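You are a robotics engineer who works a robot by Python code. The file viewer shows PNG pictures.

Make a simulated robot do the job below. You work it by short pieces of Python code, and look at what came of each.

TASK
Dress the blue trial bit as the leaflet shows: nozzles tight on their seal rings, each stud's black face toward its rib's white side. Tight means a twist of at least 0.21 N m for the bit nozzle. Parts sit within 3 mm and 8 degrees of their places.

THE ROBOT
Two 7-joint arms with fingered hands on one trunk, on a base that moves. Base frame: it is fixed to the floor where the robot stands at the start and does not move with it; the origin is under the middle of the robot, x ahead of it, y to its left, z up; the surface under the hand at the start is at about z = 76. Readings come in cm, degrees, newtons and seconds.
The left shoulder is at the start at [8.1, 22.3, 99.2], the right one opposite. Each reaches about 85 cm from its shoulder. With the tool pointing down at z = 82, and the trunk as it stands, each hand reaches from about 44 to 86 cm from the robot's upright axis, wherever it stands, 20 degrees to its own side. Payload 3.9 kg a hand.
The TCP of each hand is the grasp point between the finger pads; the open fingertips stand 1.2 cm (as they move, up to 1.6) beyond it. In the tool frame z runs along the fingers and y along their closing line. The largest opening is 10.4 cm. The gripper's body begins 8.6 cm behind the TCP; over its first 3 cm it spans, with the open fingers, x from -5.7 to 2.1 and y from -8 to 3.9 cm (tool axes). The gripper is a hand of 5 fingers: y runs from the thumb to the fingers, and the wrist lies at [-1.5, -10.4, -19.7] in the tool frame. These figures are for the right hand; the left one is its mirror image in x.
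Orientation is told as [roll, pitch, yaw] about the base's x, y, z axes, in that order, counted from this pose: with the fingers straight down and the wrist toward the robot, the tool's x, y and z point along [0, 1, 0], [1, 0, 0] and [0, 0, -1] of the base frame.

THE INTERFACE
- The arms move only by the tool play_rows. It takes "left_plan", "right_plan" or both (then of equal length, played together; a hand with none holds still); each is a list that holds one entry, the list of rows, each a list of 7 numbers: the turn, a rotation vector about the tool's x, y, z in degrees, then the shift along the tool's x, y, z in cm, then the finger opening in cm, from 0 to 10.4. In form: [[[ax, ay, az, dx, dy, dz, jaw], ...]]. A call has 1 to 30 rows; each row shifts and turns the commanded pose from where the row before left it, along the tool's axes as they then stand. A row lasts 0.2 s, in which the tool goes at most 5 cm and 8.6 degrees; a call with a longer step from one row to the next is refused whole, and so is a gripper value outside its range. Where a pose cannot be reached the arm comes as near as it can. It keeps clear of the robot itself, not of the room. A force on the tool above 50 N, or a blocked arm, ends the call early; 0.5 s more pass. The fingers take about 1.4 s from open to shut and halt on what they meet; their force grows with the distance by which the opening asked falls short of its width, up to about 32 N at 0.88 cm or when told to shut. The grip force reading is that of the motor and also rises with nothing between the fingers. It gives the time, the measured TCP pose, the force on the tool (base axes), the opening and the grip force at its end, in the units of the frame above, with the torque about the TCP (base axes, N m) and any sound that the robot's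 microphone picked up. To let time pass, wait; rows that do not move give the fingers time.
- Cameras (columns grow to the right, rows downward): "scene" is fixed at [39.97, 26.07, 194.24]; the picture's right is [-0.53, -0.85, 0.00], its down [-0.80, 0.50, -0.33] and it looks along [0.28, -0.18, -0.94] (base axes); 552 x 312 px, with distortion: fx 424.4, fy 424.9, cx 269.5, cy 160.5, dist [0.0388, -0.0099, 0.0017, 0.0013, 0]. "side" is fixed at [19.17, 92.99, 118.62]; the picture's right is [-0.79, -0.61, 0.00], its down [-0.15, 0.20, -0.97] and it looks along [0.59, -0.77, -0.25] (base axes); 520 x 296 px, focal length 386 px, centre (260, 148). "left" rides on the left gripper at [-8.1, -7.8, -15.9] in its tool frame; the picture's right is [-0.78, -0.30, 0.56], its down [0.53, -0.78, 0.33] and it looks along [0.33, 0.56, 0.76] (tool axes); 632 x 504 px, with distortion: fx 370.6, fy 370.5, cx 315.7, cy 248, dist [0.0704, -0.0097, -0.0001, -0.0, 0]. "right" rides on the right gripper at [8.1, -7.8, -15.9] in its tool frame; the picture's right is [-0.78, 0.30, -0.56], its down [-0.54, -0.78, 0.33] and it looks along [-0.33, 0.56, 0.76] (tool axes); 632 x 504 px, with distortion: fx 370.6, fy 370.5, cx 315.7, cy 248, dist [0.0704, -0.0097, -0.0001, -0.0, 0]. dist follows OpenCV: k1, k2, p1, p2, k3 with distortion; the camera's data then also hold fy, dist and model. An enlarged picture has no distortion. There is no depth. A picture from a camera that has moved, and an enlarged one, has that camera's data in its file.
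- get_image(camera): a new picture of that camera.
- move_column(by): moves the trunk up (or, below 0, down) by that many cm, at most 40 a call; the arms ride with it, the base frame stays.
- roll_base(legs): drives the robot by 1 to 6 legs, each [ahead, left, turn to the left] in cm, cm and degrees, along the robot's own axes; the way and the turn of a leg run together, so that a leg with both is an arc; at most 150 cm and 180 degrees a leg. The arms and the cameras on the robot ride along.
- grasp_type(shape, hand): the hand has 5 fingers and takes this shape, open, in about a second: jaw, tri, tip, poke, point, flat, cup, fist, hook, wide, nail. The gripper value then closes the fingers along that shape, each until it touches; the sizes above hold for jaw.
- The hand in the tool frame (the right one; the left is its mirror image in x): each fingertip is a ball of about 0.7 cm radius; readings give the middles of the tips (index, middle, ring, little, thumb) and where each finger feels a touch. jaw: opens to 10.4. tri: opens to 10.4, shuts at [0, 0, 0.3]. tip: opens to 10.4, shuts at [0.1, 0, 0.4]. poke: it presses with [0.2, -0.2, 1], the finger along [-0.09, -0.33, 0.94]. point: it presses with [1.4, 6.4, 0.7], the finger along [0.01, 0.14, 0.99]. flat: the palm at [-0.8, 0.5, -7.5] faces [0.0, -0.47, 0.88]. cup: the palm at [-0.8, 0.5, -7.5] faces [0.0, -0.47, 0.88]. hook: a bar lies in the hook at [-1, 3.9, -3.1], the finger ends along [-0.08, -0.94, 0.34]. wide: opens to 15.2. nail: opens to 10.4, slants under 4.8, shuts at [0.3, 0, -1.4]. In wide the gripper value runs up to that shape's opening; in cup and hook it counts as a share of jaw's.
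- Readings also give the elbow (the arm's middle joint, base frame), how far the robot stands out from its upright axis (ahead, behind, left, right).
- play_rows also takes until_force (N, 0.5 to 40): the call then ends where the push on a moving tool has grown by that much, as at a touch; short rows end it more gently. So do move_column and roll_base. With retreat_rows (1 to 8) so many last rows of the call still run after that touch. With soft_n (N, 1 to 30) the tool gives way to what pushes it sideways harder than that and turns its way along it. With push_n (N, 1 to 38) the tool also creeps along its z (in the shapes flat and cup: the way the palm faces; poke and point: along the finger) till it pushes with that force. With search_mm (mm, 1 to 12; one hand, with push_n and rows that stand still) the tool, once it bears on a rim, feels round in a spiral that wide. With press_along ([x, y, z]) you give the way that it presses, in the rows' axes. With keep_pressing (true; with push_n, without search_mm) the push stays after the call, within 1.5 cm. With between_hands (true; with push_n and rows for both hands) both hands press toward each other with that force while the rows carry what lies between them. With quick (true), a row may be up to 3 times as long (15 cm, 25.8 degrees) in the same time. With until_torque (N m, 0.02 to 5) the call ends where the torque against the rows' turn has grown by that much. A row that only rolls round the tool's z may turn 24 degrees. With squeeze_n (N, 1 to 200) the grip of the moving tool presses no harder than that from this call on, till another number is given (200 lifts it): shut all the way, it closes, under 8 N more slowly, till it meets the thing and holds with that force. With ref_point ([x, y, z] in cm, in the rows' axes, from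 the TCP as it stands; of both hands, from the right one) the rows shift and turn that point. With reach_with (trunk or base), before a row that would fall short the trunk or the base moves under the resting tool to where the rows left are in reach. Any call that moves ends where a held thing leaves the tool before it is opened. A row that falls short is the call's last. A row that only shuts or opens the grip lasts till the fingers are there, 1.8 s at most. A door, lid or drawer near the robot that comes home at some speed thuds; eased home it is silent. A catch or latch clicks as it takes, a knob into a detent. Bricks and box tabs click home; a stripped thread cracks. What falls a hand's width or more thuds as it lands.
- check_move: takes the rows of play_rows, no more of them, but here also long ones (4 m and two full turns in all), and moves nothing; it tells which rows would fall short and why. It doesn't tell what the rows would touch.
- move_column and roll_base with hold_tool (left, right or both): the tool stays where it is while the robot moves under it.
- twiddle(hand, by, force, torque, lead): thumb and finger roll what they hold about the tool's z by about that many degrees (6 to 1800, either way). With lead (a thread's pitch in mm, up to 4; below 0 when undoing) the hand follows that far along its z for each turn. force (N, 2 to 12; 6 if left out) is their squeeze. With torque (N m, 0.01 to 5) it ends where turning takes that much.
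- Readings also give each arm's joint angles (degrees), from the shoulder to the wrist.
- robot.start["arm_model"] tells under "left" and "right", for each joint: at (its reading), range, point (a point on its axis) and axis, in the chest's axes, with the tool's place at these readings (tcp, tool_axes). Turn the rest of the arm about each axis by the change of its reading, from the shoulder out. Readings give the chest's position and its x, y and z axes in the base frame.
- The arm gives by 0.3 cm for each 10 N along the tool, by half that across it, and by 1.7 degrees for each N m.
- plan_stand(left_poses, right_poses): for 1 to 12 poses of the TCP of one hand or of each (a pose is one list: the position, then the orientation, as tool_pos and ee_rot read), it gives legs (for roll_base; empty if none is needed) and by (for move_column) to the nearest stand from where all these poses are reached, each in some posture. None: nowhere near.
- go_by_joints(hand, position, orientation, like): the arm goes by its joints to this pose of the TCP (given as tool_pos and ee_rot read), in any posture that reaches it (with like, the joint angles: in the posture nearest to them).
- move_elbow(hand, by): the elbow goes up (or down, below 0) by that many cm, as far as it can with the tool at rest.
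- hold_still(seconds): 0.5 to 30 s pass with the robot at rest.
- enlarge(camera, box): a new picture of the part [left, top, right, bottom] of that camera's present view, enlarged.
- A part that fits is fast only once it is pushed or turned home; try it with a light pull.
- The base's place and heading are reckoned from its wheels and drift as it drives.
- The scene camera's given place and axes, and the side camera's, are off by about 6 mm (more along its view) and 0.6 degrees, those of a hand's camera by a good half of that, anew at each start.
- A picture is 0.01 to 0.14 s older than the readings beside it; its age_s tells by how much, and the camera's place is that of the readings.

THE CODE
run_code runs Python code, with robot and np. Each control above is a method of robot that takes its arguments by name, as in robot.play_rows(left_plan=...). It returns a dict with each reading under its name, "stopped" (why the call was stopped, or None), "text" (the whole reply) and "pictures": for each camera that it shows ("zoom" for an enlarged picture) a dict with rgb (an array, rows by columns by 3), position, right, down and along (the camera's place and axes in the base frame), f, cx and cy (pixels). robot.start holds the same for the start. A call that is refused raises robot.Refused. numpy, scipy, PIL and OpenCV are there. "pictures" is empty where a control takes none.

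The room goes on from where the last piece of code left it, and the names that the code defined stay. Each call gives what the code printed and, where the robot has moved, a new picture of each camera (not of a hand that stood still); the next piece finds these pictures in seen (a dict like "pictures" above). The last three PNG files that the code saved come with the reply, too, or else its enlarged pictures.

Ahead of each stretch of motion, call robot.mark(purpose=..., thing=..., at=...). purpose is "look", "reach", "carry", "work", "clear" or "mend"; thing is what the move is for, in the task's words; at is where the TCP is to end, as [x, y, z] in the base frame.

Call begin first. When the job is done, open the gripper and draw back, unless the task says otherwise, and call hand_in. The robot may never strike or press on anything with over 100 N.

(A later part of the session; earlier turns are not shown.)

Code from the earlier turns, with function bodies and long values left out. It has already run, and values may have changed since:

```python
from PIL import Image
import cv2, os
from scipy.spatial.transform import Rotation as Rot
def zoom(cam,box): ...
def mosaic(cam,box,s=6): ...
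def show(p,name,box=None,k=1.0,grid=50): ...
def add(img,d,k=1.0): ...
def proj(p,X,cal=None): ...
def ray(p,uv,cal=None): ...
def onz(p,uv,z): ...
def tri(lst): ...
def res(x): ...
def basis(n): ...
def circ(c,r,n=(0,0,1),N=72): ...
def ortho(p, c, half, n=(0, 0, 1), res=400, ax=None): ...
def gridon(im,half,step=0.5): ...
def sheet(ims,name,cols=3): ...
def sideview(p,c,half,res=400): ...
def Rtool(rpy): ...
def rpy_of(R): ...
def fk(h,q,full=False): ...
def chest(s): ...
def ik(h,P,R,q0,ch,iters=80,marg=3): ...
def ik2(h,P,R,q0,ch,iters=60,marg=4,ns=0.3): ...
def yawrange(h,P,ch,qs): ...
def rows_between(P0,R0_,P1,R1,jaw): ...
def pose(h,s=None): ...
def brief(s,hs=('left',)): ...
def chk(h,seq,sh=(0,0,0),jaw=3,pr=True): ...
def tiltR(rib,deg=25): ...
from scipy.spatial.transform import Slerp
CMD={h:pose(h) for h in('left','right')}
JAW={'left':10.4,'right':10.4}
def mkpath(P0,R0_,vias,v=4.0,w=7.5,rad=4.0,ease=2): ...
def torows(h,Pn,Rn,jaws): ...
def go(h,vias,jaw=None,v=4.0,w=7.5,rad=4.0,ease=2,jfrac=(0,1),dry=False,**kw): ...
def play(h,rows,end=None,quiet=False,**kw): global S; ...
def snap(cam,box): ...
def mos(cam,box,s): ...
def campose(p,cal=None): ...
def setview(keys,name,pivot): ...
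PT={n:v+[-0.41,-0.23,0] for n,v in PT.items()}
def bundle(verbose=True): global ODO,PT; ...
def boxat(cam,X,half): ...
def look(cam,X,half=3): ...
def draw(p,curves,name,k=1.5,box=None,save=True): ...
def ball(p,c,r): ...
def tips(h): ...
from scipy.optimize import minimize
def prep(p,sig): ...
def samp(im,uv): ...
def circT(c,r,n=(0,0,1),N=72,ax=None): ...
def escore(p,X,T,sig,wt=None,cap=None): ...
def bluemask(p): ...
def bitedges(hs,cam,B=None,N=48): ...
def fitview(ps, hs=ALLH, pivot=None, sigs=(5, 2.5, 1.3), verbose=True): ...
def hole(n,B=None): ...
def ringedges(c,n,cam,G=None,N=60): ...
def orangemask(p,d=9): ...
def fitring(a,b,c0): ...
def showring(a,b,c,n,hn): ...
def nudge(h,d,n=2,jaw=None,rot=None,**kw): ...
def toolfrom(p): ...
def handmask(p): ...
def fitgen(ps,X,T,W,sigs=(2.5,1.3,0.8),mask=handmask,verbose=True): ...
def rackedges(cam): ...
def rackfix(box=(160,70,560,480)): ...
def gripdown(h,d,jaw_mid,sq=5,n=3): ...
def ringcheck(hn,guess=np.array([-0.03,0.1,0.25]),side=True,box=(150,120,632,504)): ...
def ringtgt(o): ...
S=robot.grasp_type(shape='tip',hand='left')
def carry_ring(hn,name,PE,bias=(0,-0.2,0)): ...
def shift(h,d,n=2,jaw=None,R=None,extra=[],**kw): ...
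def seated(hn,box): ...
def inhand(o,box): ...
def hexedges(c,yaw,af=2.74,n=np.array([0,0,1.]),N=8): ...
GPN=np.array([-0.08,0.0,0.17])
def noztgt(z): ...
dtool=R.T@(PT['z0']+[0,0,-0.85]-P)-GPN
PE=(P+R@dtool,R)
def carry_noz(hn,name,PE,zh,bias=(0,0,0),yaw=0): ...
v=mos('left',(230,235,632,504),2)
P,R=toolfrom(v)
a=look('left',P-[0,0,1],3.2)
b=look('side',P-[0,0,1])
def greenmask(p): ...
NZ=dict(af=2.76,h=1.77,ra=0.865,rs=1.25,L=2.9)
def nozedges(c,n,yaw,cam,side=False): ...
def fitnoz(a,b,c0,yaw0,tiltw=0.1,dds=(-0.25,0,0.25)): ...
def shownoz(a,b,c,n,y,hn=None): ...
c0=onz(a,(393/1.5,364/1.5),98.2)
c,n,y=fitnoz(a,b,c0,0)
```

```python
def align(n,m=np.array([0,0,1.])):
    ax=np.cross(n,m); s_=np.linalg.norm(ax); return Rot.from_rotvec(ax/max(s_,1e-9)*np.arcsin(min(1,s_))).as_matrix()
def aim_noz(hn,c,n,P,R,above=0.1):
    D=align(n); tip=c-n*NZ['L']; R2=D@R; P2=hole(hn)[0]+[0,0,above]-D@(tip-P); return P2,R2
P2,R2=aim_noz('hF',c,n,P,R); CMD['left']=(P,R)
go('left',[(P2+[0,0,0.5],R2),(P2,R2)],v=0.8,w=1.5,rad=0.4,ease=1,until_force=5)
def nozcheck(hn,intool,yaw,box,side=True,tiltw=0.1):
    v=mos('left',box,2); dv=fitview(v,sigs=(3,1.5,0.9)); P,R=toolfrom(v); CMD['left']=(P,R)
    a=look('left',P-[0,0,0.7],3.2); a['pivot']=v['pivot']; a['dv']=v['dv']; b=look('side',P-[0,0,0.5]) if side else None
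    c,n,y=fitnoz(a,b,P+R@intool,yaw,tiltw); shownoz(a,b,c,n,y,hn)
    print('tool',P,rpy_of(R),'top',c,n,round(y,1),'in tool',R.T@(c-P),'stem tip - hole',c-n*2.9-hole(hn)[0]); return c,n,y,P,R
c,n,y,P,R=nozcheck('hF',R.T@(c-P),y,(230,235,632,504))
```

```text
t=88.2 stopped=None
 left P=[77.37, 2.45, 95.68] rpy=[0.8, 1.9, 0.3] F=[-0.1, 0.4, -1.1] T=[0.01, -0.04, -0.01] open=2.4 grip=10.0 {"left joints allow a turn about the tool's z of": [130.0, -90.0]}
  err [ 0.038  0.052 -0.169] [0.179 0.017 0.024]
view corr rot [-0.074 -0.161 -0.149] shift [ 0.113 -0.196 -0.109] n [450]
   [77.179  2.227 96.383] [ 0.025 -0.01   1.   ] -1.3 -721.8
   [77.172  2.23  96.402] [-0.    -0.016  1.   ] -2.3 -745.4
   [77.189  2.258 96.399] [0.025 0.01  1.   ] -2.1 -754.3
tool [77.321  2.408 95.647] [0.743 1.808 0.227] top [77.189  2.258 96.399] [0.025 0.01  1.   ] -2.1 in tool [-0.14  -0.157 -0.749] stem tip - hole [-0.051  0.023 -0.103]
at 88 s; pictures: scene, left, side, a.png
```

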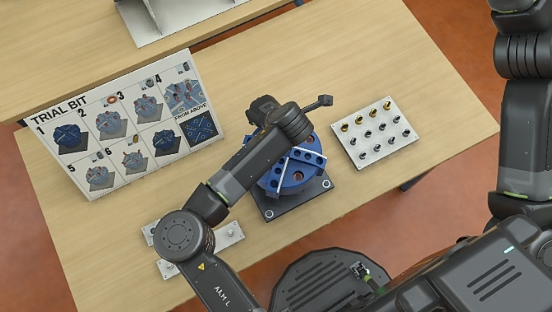

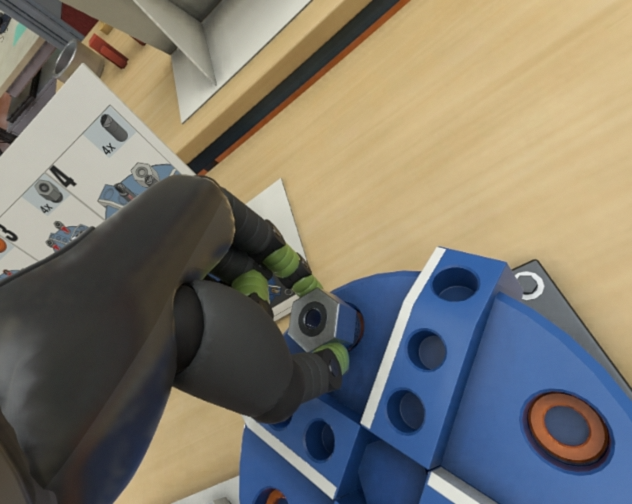

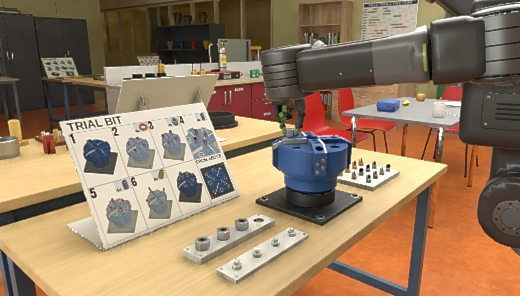

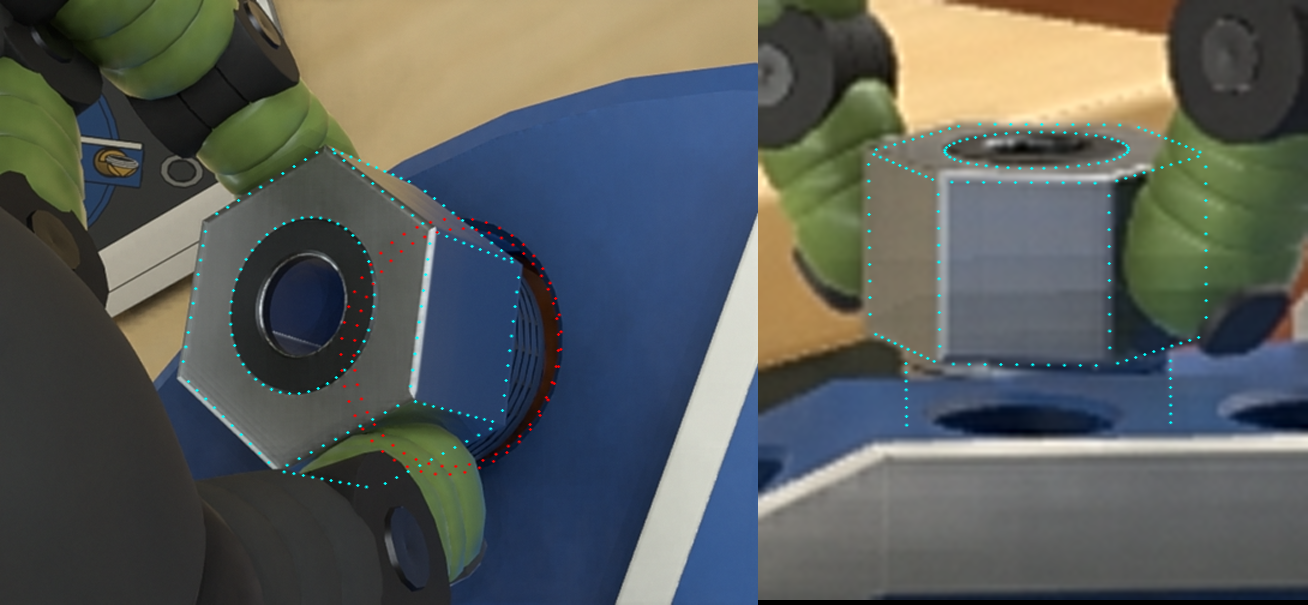

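```python
robot.mark(purpose='work',thing='first nozzle: seat it and screw it tight',at=[77.3,2.4,94.8])
play('left',[[0,0,0,0,0,0,0]]*6,push_n=4); print(S['text'][-250:])
c,n,y,P,R=nozcheck('hF',R.T@(c-P),y,(230,235,632,504))
```

```text
t=89.5 stopped=None
 left P=[77.34, 2.58, 95.24] rpy=[0.6, 1.7, 0.1] F=[-0.5, -2.0, 3.4] T=[-0.01, -0.06, 0.01] open=2.43 grip=10.3 {"left joints allow a turn about the tool's z of": [130.0, -90.0]}
]
trunk travel left (down, up): [-30.3, 8.8]
robot x, y, heading: [24.34, 5.12, 0.1]
stands out: [62.8, 36.5, 33.5, 42.0]
chest position: [22.35, 4.91, 118.91]
chest axes: [[0.9995, 0.0023, -0.0311], [-0.0022, 1.0, 0.0011], [0.0311, -0.0011, 0.9995]]
view corr rot [-0.062 -0.129  0.038] shift [-0.008  0.075 -0.136] n [466]
   [77.145  2.188 96.075] [-0.023  0.006  1.   ] -1.5 -700.4
   [77.148  2.187 96.073] [-0.02   0.004  1.   ] -1.6 -703.2
   [77.28   2.362 95.793] [-0.062  0.033  1.   ] 5.6 -606.4
tool [77.319  2.401 95.246] [0.577 1.675 0.184] top [77.148  2.187 96.073] [-0.02   0.004  1.   ] -1.6 in tool [-0.205 -0.196 -0.823] stem tip - hole [ 0.039 -0.032 -0.43 ]
at 90 s; pictures: scene, left, side, a.png
```

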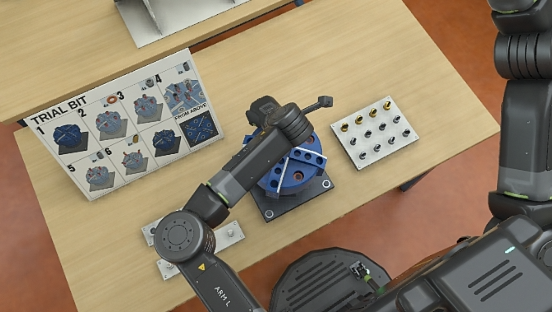

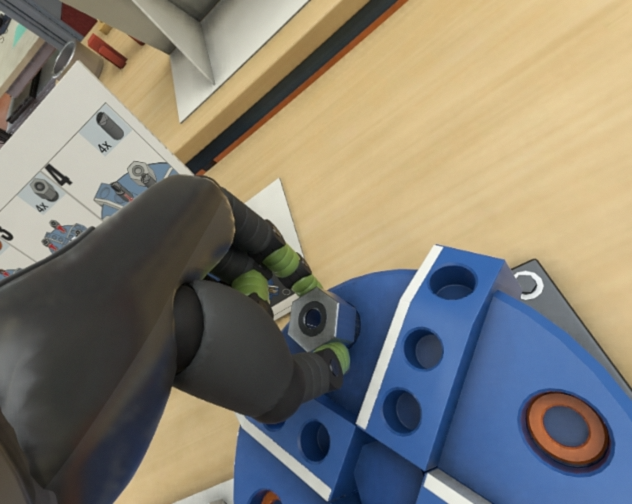

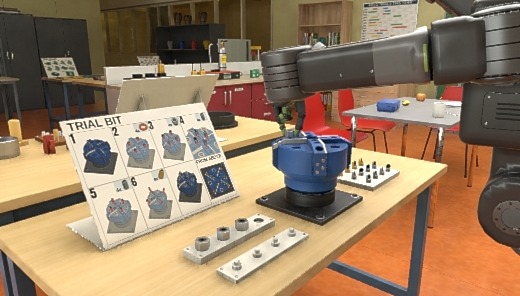

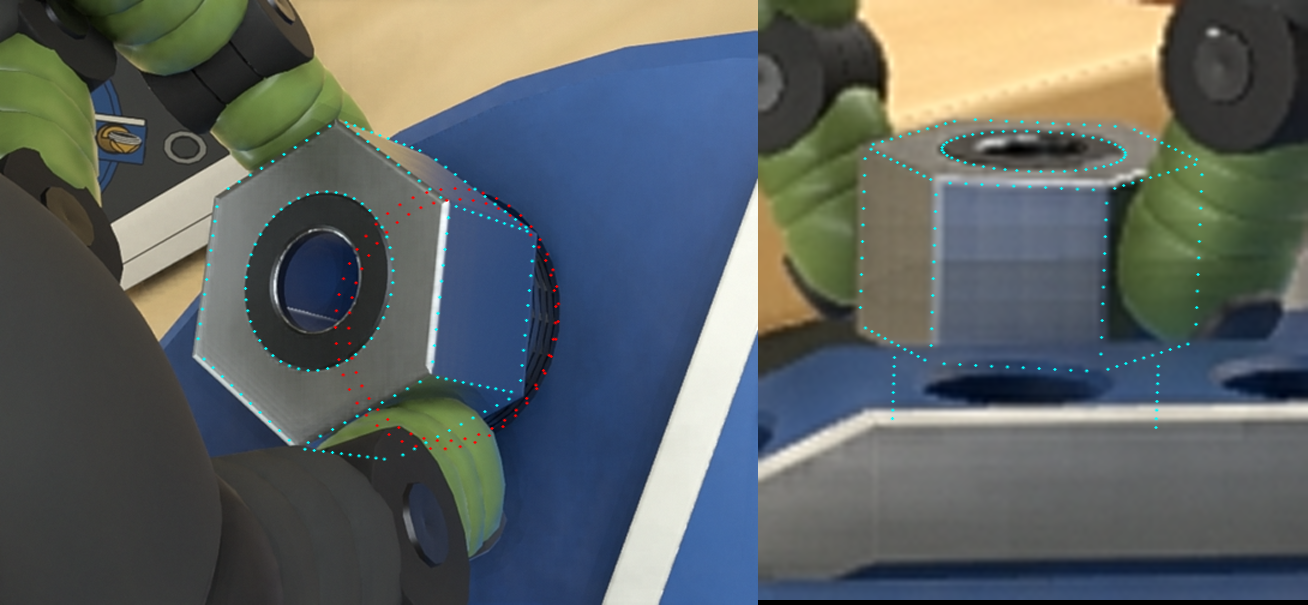

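```python
shift('left',[-0.06,-0.1,0],n=1,quiet=True)
S=robot.twiddle(hand='left',by=360,force=6,torque=0.26,lead=1.5); brief(S); print(S['left_fingertips'],S.get('left_touch'))
def nozlook(hn,box,ztop,side=True):
    v=mos('left',box,2); dv=fitview(v,sigs=(3,1.5,0.9)); P,R=toolfrom(v); CMD['left']=(P,R)
    hc=hole(hn)[0]; a=look('left',hc+[0,0,1.3],3.2); a['pivot']=v['pivot']; a['dv']=v['dv']; b=look('side',hc+[0,0,1.5]) if side else None
    Z=np.array([0,0,1.]); cam=campose(a)[1]; gm=greenmask(a)
    def sc(z,y):
        X,T,W=nozedges(np.r_[hc[:2],z],Z,y,cam); return escore(a,X,T,3,W*samp(gm,proj(a,X)))
    _,z0,y0=max((sc(z,y),z,y) for z in np.arange(95.2,96.5,0.04) for y in np.arange(-30,30,3.))
    c,n,y=fitnoz(a,b,np.r_[hc[:2],z0],y0,1.0,dds=(0,)); shownoz(a,b,c,n,y,hn)
    print('z on axis',round(z0,2),'tool',P,rpy_of(R),'top-hole',c-hc,n,round(y,1),'in tool',R.T@(c-P)); return c,n,y,P,R
c,n,y,P,R=nozlook('hF',(230,235,632,504),96)
```

```text
t=112.5 stopped=None
 left P=[77.23, 2.37, 95.14] rpy=[0.8, 1.9, 0.2] F=[0.1, -0.7, 1.0] T=[0.0, 0.0, 0.04] open=3.31 grip=0.0 {'fingers rolled': 358.0, 'strokes': 11}
[[-0.14, 2.14, 0.46], [0.78, -0.33, -5.2], [2.52, -0.66, -5.87], [3.57, -0.62, -6.49], [0.13, -2.51, 0.36]] None
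view corr rot [-0.107 -0.18  -0.043] shift [ 0.012 -0.102  0.029] n [451]
   [77.13   2.187 95.885] [ 0.006 -0.006  1.   ] -18.3 -777.7
z on axis 95.8 tool [77.191  2.352 95.008] [0.712 1.692 0.168] top-hole [-0.035 -0.019  2.282] [ 0.006 -0.006  1.   ] -18.3 in tool [-0.154 -0.087 -0.877]
at 112 s; pictures: scene, left, side, a.png
```

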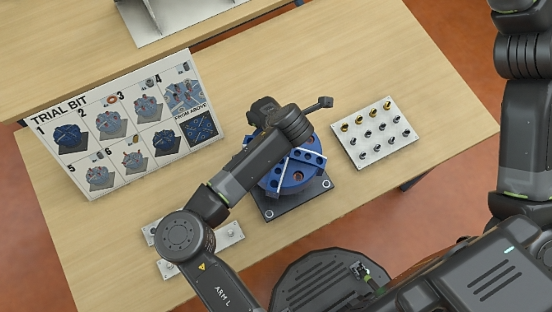

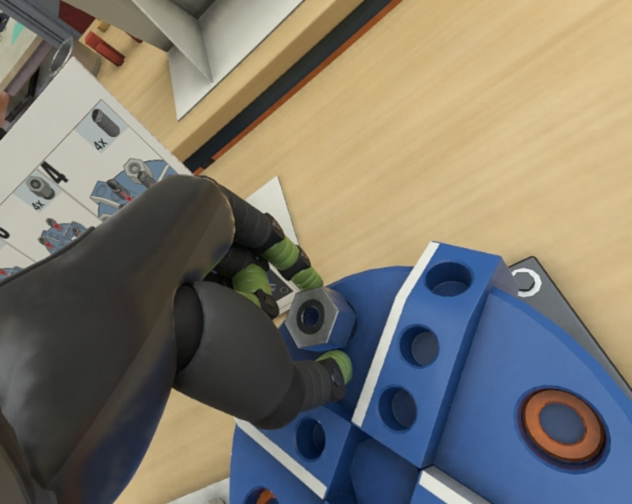

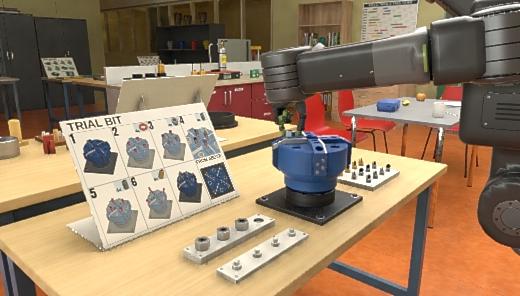

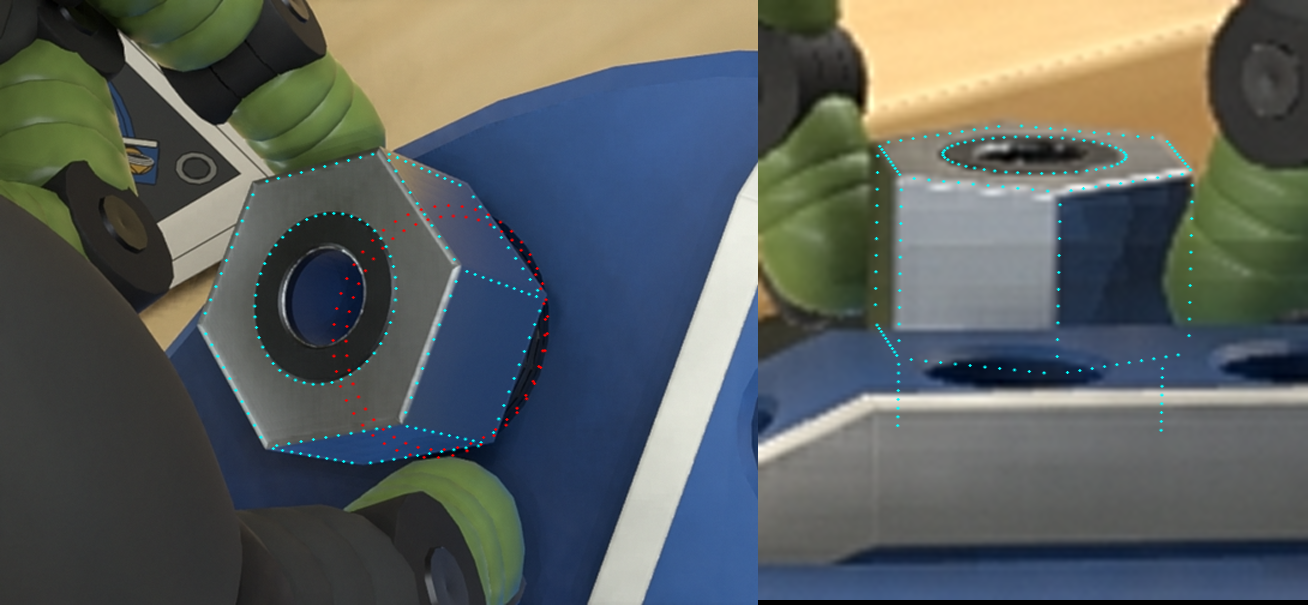

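```python
JAW['left']=3.3
S=robot.twiddle(hand='left',by=900,force=6,torque=0.26,lead=1.8); brief(S); print(S['left_fingertips'],S.get('left_touch')); print(S['text'][-400:])
c,n,y,P,R=nozlook('hF',(230,235,632,504),96)
```

```text
t=180.7 stopped=it turns too hard, or the strokes slip, at about 0.19 N m
 left P=[76.35, 1.77, 94.91] rpy=[-0.9, 0.0, -82.4] F=[0.0, 0.0, -0.7] T=[0.04, 0.0, 0.0] open=3.8 grip=0.2 {'fingers rolled': 828.0, 'strokes': 21}
[[0.02, 2.67, 0.43], [0.99, -0.37, -4.74], [2.47, -0.63, -5.64], [3.57, -0.79, -6.16], [0.02, -2.69, 0.32]] None
02.0, -152.5]
right_elbow: [50.81, -29.05, 136.79]
trunk travel left (down, up): [-30.2, 8.9]
robot x, y, heading: [24.34, 5.12, 0.1]
stands out: [62.8, 36.5, 37.7, 41.8]
chest position: [22.55, 5.07, 118.82]
chest axes: [[0.9995, 0.0022, -0.0323], [-0.0022, 1.0, 0.0005], [0.0323, -0.0004, 0.9995]]
fingers rolled: 828.0
strokes: 21
stopped: it turns too hard, or the strokes slip, at about 0.19 N m
view corr rot [-0.012  0.057 -0.04 ] shift [ 0.219 -0.076  0.103] n [662]
   [77.138  2.199 95.497] [-0.017  0.008  1.   ] -20.3 -669.8
z on axis 95.48 tool [76.398  1.523 94.879] [ -0.934  -0.057 -82.339] top-hole [-0.027 -0.006  1.894] [-0.017  0.007  1.   ] -20.3 in tool [ 0.814 -0.571 -0.632]
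at 181 s; pictures: scene, left, side, a.png
```

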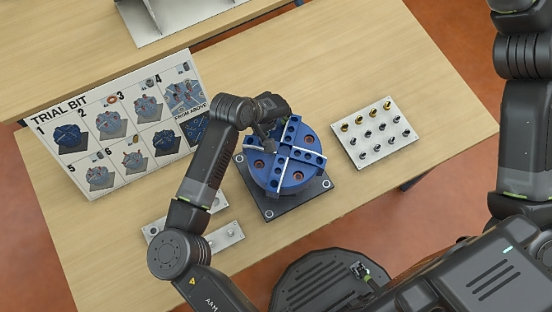

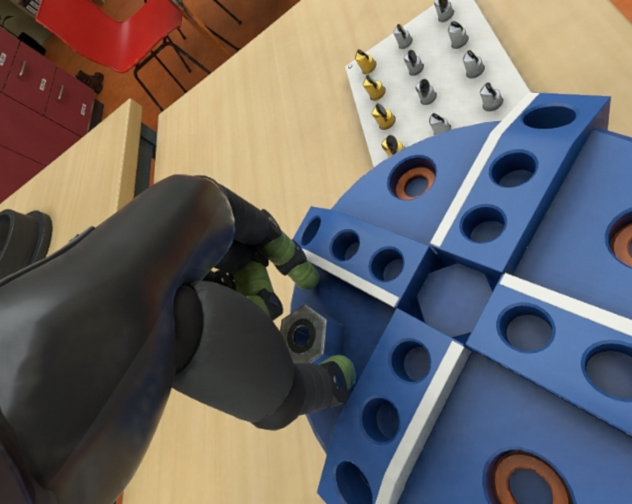

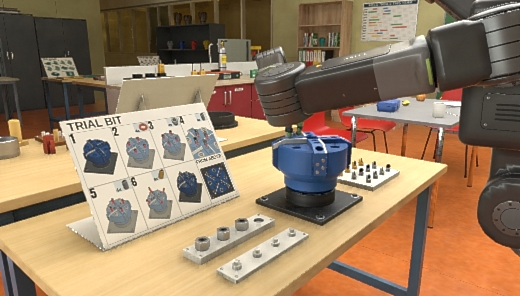

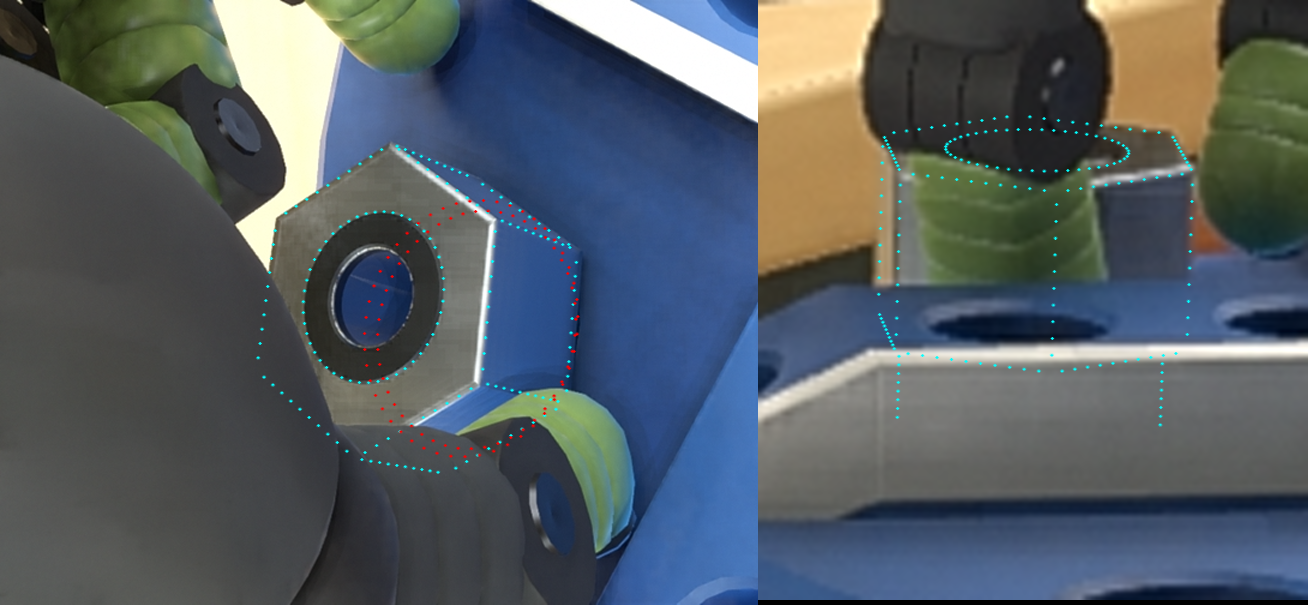

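```python
JAW['left']=3.8
hc=hole('hF')[0]; Rz=Rtool([0,0,-80.3]); tgt=np.r_[hc[:2],94.85]-Rz@np.array([-0.06,0,0])
go('left',[(tgt,Rz)],v=0.5,w=2,ease=1,squeeze_n=200)
c,n,y,P,R=nozlook('hF',(230,100,632,480),96,side=False)
```

```text
t=181.9 stopped=None
 left P=[77.09, 2.37, 95.06] rpy=[-0.2, -0.1, -80.3] F=[-0.5, 0.2, 0.1] T=[0.0, 0.04, -0.03] open=3.72 grip=0.1 {"left joints allow a turn about the tool's z of": [60.0, -180.0]}
  err [-0.135  0.154  0.21 ] [-0.132  0.18  -0.   ]
view corr rot [-0.029  0.067 -0.071] shift [ 0.162 -0.041 -0.038] n [955]
   [77.038  2.283 95.685] [ 0.003 -0.007  1.   ] -20.9 -572.5
z on axis 95.48 tool [77.255  2.206 94.917] [ -0.238  -0.077 -80.466] top-hole [-0.128  0.077  2.082] [ 0.003 -0.007  1.   ] -20.9 in tool [-0.205 -0.111 -0.767]
at 182 s; pictures: scene, left, side, a.png
```

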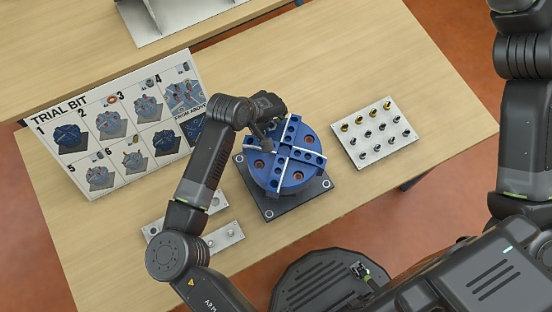

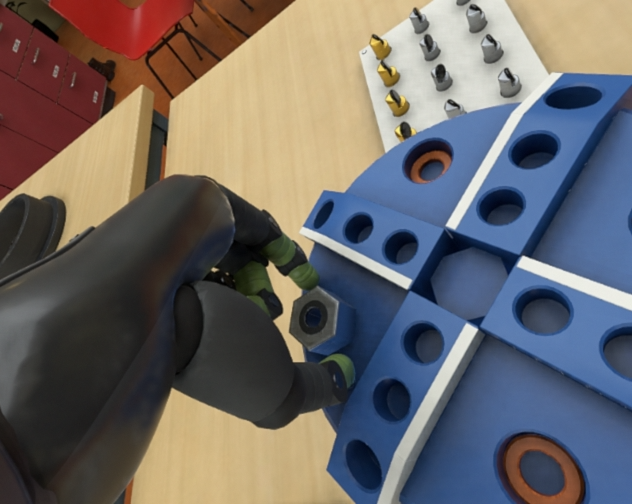

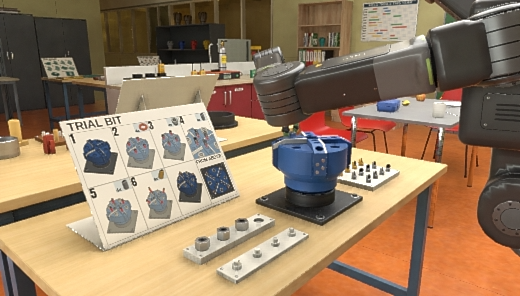

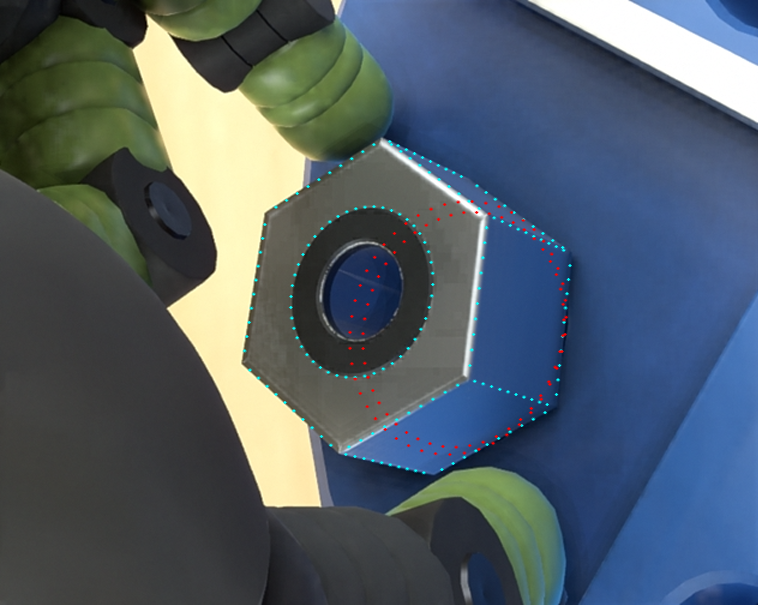

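```python
play('left',[[0,0,0,0,0,0,0],[0,0,0,0,0,0,0]],squeeze_n=25); print(S.get('left_touch'))
play('left',[[0,0,2,0,0,0,0]]*20,until_torque=0.27,ref_point=[-0.05,0,0]); print(S.get('left_touch'))
c,n,y,P,R=nozlook('hF',(230,100,632,480),96,side=False)
```

```text
t=183.2 stopped=None
 left P=[77.14, 2.34, 94.89] rpy=[-0.1, -0.1, -80.4] F=[0.3, -0.1, 0.6] T=[-0.03, 0.02, -0.01] open=2.04 grip=25.2 {"left joints allow a turn about the tool's z of": [60.0, -180.0]}
[[-0.08, 1.39, 0.51], None, None, None, [-0.02, -1.48, 0.26]]
t=188.5 stopped=stopped in row 13 (left hand): the torque grew by the amount asked; the commanded pose is now the measured one
 left P=[77.1, 2.35, 94.89] rpy=[-0.1, -0.1, -103.4] F=[1.4, 0.0, 0.9] T=[-0.05, 0.06, 0.29] open=1.84 grip=25.1 {"left joints allow a turn about the tool's z of": [30.0, -200.0], 'stopped in row 13 (left hand)': 'the torque grew by the amount asked; the commanded pose is now the measured one'}
[[-0.02, 1.47, 0.37], None, None, None, [-0.06, -1.35, 0.26]]
view corr rot [ 0.049  0.171 -0.011] shift [ 0.226 -0.194 -0.037] n [988]
   [77.131  2.262 95.563] [-0.012  0.002  1.   ] 23.7 -446.7
z on axis 95.48 tool [77.231  2.158 94.833] [  -0.247   -0.276 -103.524] top-hole [-0.035  0.056  1.96 ] [-0.012  0.002  1.   ] 23.7 in tool [-0.125 -0.074 -0.73 ]
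at 188 s; pictures: scene, left, side, a.png
```

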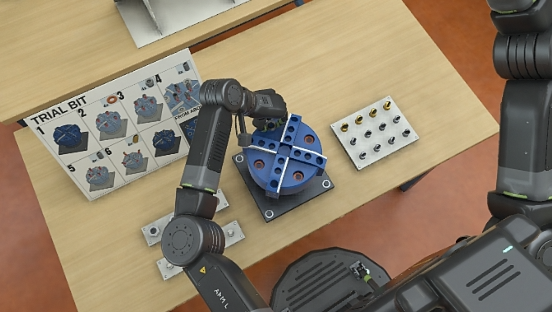

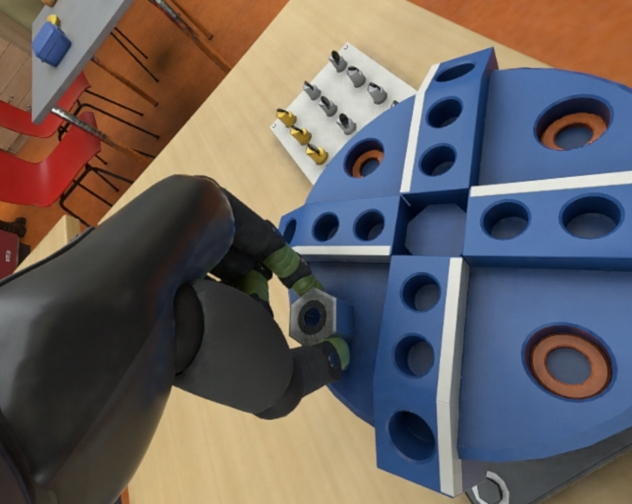

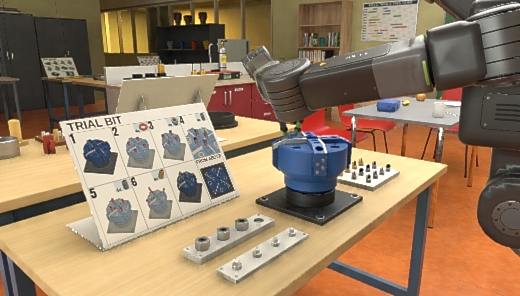

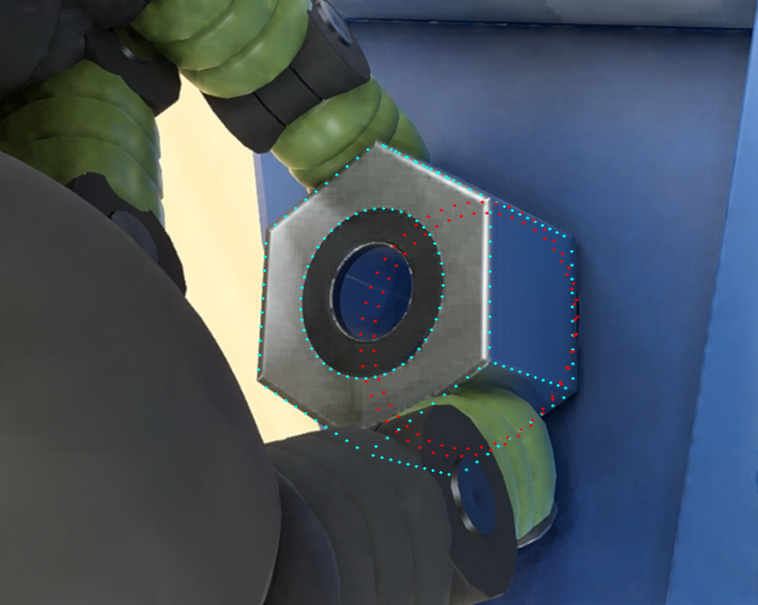

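```python
def to_nozzle(z,name,P,R):
    tgt,Rz=noztgt(z); CMD['left']=(P,R)
    robot.mark(purpose='clear',thing='nozzle',at=[float(x) for x in P+[0,0,4]])
    play('left',[[0,0,0,0,0,0,3.7]],quiet=True); CMD['left']=(P,R)
    robot.mark(purpose='reach',thing=name,at=[float(x) for x in tgt])
    Rm=Slerp([0,1],Rot.from_matrix([R,Rz]))
    go('left',[(P+[0,0,4.5],R),([72,20,99],Rm(0.8).as_matrix()),(tgt+[0,0,9],Rz),(tgt+[0,0,2.6],Rz)],jaw=4.0,v=3.8,w=8,rad=4,squeeze_n=200)
    if S['stopped']: return None,None
    P,R,v=rackfix((150,130,632,504)); print('nozzle in tool',R.T@(PT[z]-P),S['left_fingertips'])
    return P,R
NOZ=['z1','z2','z3']
P,R=to_nozzle('z1','second nozzle',P,R)
```

```text
t=195.0 stopped=None
 left P=[73.04, 29.71, 81.63] rpy=[-0.1, 0.0, 0.5] F=[-0.5, -0.4, -0.8] T=[0.0, 0.0, -0.03] open=4.17 grip=0.1 {"left joints allow a turn about the tool's z of": [200.0, -130.0]}
  err [ 0.512  0.049 -0.008] [-0.1   -0.001 -0.5  ]
view corr rot [-0.106 -0.026  0.044] shift [0.003 0.092 0.021] n [129]
tool [72.925 29.804 81.599] [-0.136 -0.041  0.483]
nozzle in tool [-0.215 -0.399  1.881] [[-0.03, 2.71, 0.41], [0.86, -0.36, -4.73], [2.59, -0.65, -5.55], [3.77, -0.84, -6.17], [0.06, -2.85, 0.29]]
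at 195 s; pictures: scene, left, side, a.png
```

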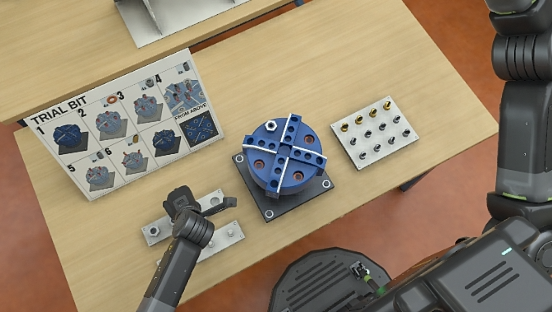

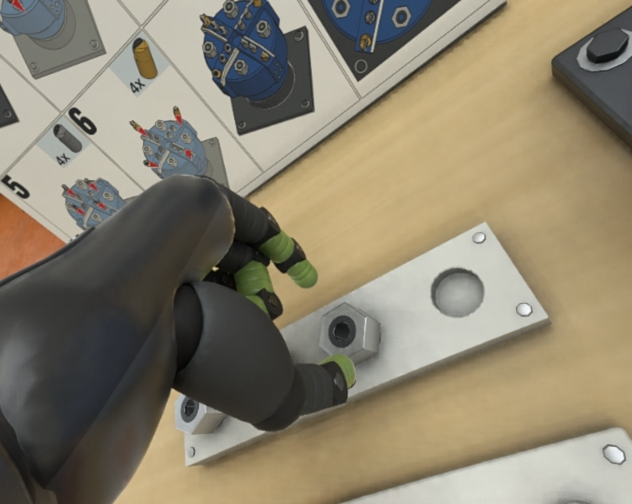

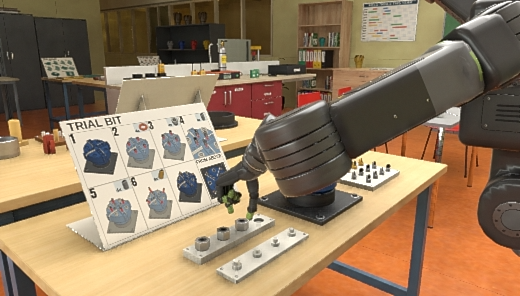

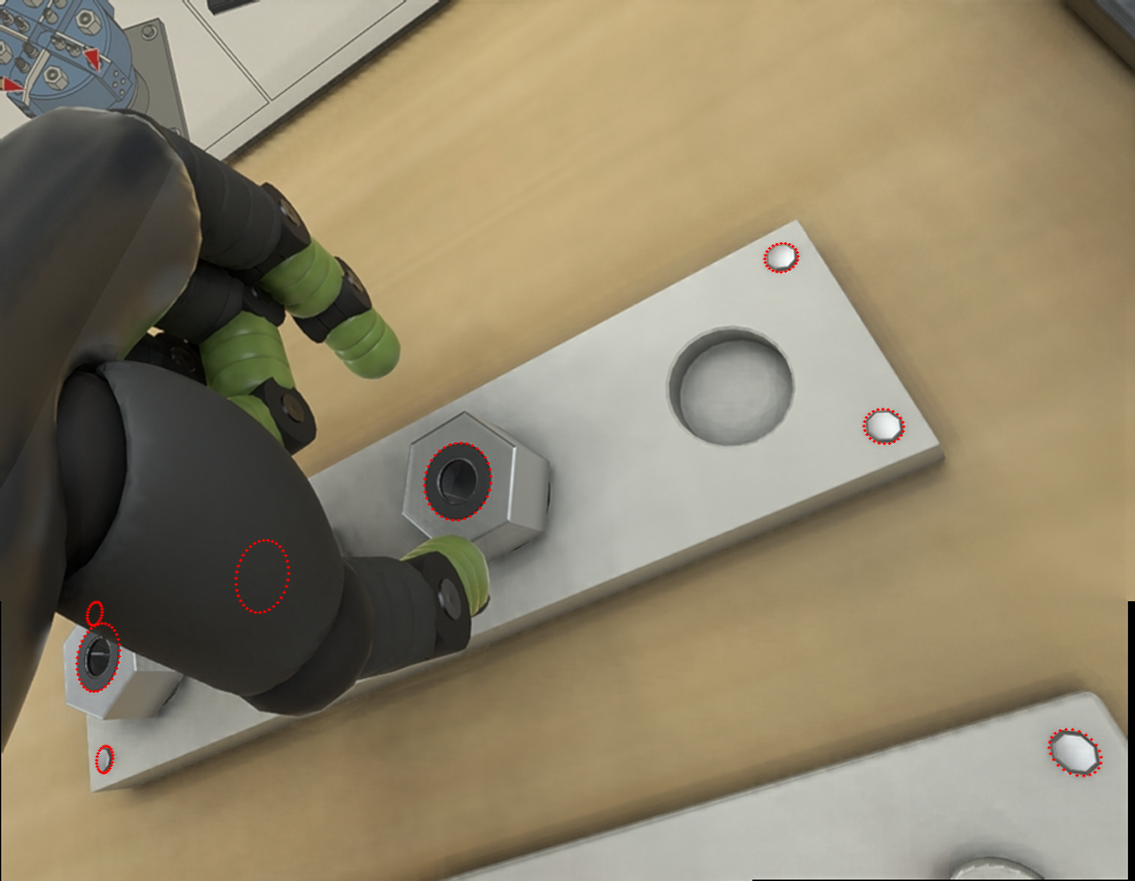

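```python
GPN=np.array([-0.08,-0.06,0.17])
dtool=R.T@(PT['z1']+[0,0,-0.85]-P)-GPN
gripdown('left',dtool,3.0,sq=10)
PE=(P+R@dtool,R)
assert S['left_grip_force']>7 and S['left_opening']>1.9
carry_noz('hR','second nozzle to the right hole',PE,96.5)
if not S['stopped']: c,n,y,P,R=nozcheck('hR',np.array([-0.1,-0.12,-0.72]),0,(150,180,560,504))
```

```text
t=197.9 stopped=None
 left P=[72.53, 29.56, 79.15] rpy=[-0.1, 0.0, 0.5] F=[0.6, -0.7, -0.4] T=[0.0, 0.02, 0.01] open=2.59 grip=9.9 {"left joints allow a turn about the tool's z of": [40.0, -130.0]}
[0.04, 1.98, 0.41] [-0.01, -1.72, 0.21] [[0.03, 1.5, 0.36], None, None, None, [-0.02, -1.14, 0.31]]
t=202.0 stopped=None
 left P=[69.38, -4.44, 96.38] rpy=[0.0, -0.1, 0.1] F=[0.0, 0.2, -0.6] T=[0.02, -0.03, 0.0] open=2.53 grip=9.6 {"left joints allow a turn about the tool's z of": [170.0, -90.0]}
  err [-0.215  0.058 -0.12 ] [ 0.  -0.1  0.1]
[[0.04, 1.59, 0.4], None, None, None, [0.0, -1.21, 0.33]]
view corr rot [ 0.129 -0.069 -0.045] shift [0.213 0.114 0.065] n [445]
   [69.195 -4.859 97.017] [ 0.049 -0.048  1.   ] 5.1 -527.3
   [69.659 -4.535 97.008] [0.003 0.039 1.   ] -0.8 -813.6
   [69.652 -4.536 97.011] [0.002 0.039 1.   ] -0.8 -812.2
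tool [69.444 -4.568 96.314] [ 0.135 -0.28   0.145] top [69.659 -4.535 97.008] [0.003 0.039 0.999] -0.8 in tool [ 0.034  0.218 -0.692] stem tip - hole [ 0.114 -0.069  0.507]
at 202 s; pictures: scene, left, side, a.png
```

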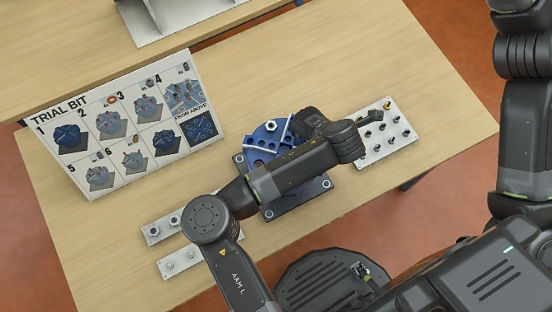

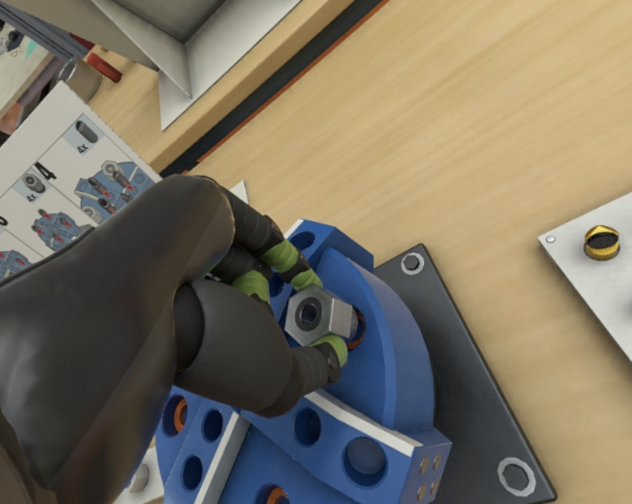

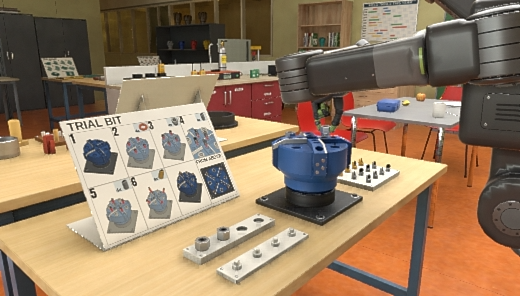

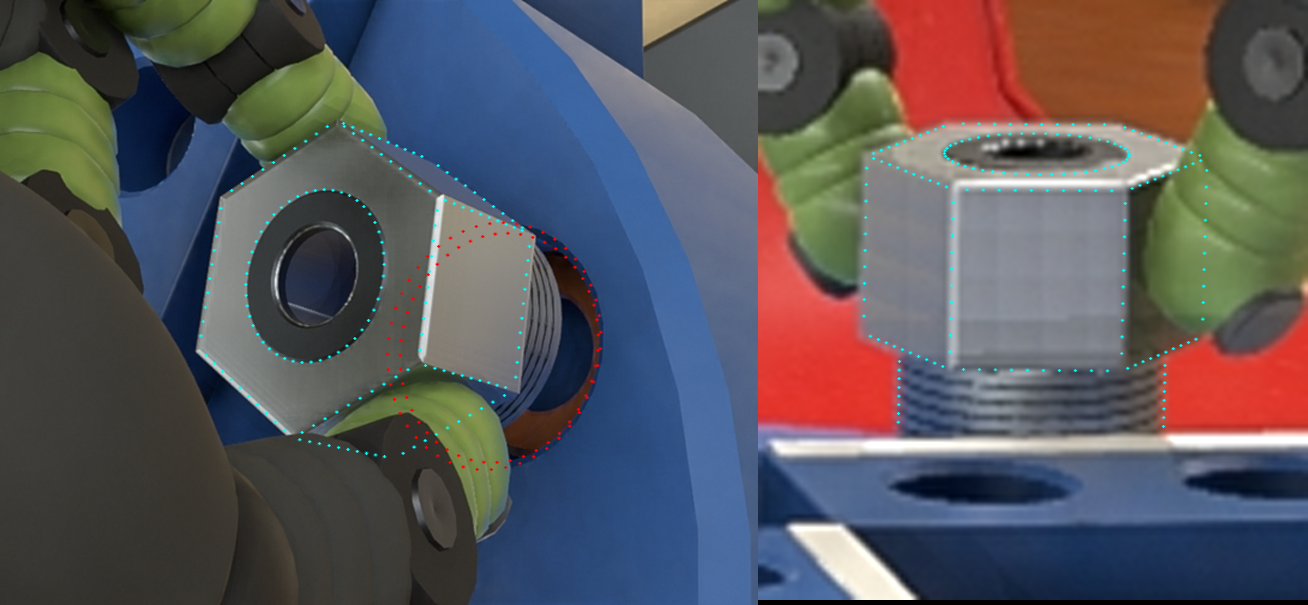

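```python
def seat_noz(hn,c,n,P,R,name):
    n2=n*[0.6,0.6,1]; n2/=np.linalg.norm(n2); c2=c-n*0.9+n2*0.9
    P2,R2=aim_noz(hn,c2,n2,P,R,above=0.0); CMD['left']=(P,R)
    go('left',[(P2+[0,0,0.2],R2),(P2,R2)],v=0.5,w=1.5,rad=0.2,ease=0,until_force=5)
    robot.mark(purpose='work',thing=name+': seat it and screw it tight',at=[float(P2[0]),float(P2[1]),94.8])
    play('left',[[0,0,0,0,0,0,0]]*6,push_n=4)
it=R.T@(c-P)
seat_noz('hR',c,n,P,R,'second nozzle')
c,n,y,P,R=nozcheck('hR',it,y,(150,180,560,504))
```

```text
t=203.4 stopped=None
 left P=[69.29, -4.31, 95.91] rpy=[1.4, -0.4, 0.1] F=[0.4, -0.2, -1.3] T=[0.0, 0.01, 0.0] open=2.53 grip=9.7 {"left joints allow a turn about the tool's z of": [170.0, -80.0]}
  err [-0.033  0.271  0.101] [-0.072 -0.003 -0.037]
t=204.9 stopped=None
 left P=[69.4, -4.48, 95.65] rpy=[1.3, -0.4, 0.1] F=[1.9, -2.1, 1.5] T=[-0.01, -0.04, -0.04] open=2.55 grip=10.5 {"left joints allow a turn about the tool's z of": [170.0, -80.0]}
view corr rot [0.007 0.062 0.009] shift [ 0.009 -0.037  0.034] n [390]
   [69.528 -4.585 96.088] [-0.007  0.022  1.   ] -0.4 -834.0
   [69.509 -4.601 96.095] [0.019 0.04  1.   ] 0.0 -858.3
   [69.527 -4.583 96.091] [-0.005  0.021  1.   ] -0.3 -834.0
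tool [69.337 -4.518 95.364] [ 1.461 -0.441  0.072] top [69.509 -4.601 96.095] [0.019 0.039 0.999] 0.0 in tool [-0.065  0.178 -0.731] stem tip - hole [-0.081 -0.137 -0.405]
at 205 s; pictures: scene, left, side, a.png
```

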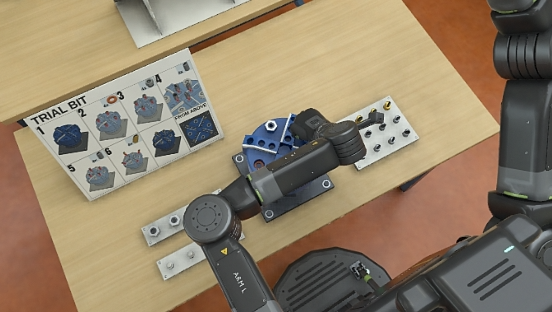

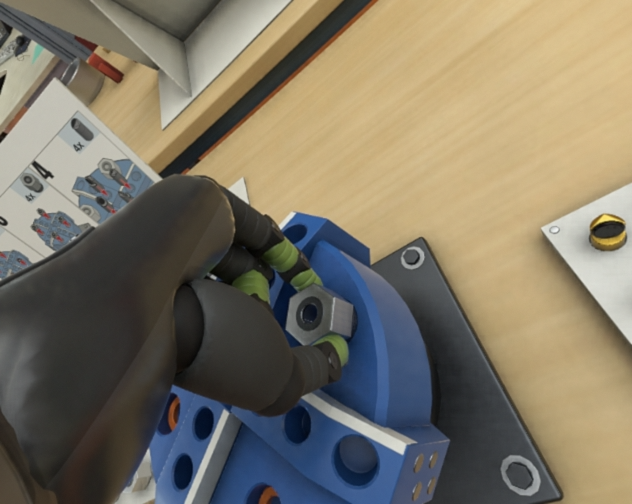

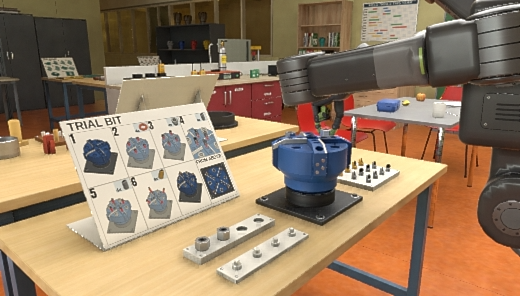

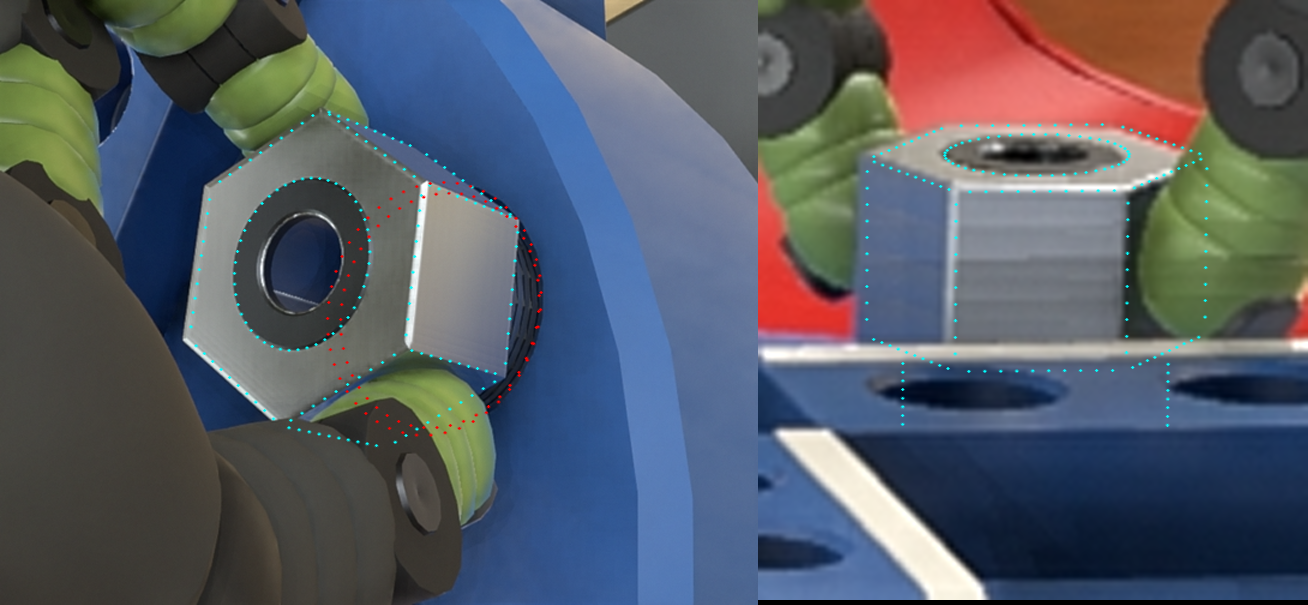

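```python
CMD['left']=(P,R); go('left',[(P+[0.12,-0.03,0],Rtool([0.3,-0.1,0]))],v=0.5,w=2,ease=0,quiet=True)
S=robot.twiddle(hand='left',by=1400,force=6,torque=0.08,lead=1.9); brief(S); JAW['left']=3.3
c,n,y,P,R=nozlook('hR',(150,180,560,504),96)
```

```text
t=264.7 stopped=None
 left P=[69.42, -4.32, 94.7] rpy=[0.6, 0.2, 0.1] F=[-1.0, -0.6, -0.1] T=[-0.01, 0.05, 0.02] open=3.03 grip=0.1 {'fingers rolled': 1143.0, 'strokes': 30}
view corr rot [ 0.055  0.115 -0.062] shift [0.012 0.004 0.004] n [368]
   [69.504 -4.579 95.505] [0.008 0.03  1.   ] -22.3 -856.8
z on axis 95.44 tool [69.442 -4.44  94.621] [0.703 0.157 0.056] top-hole [-0.031 -0.001  1.902] [0.008 0.03  1.   ] -22.3 in tool [-0.128  0.059 -0.886]
at 265 s; pictures: scene, left, side, a.png
```

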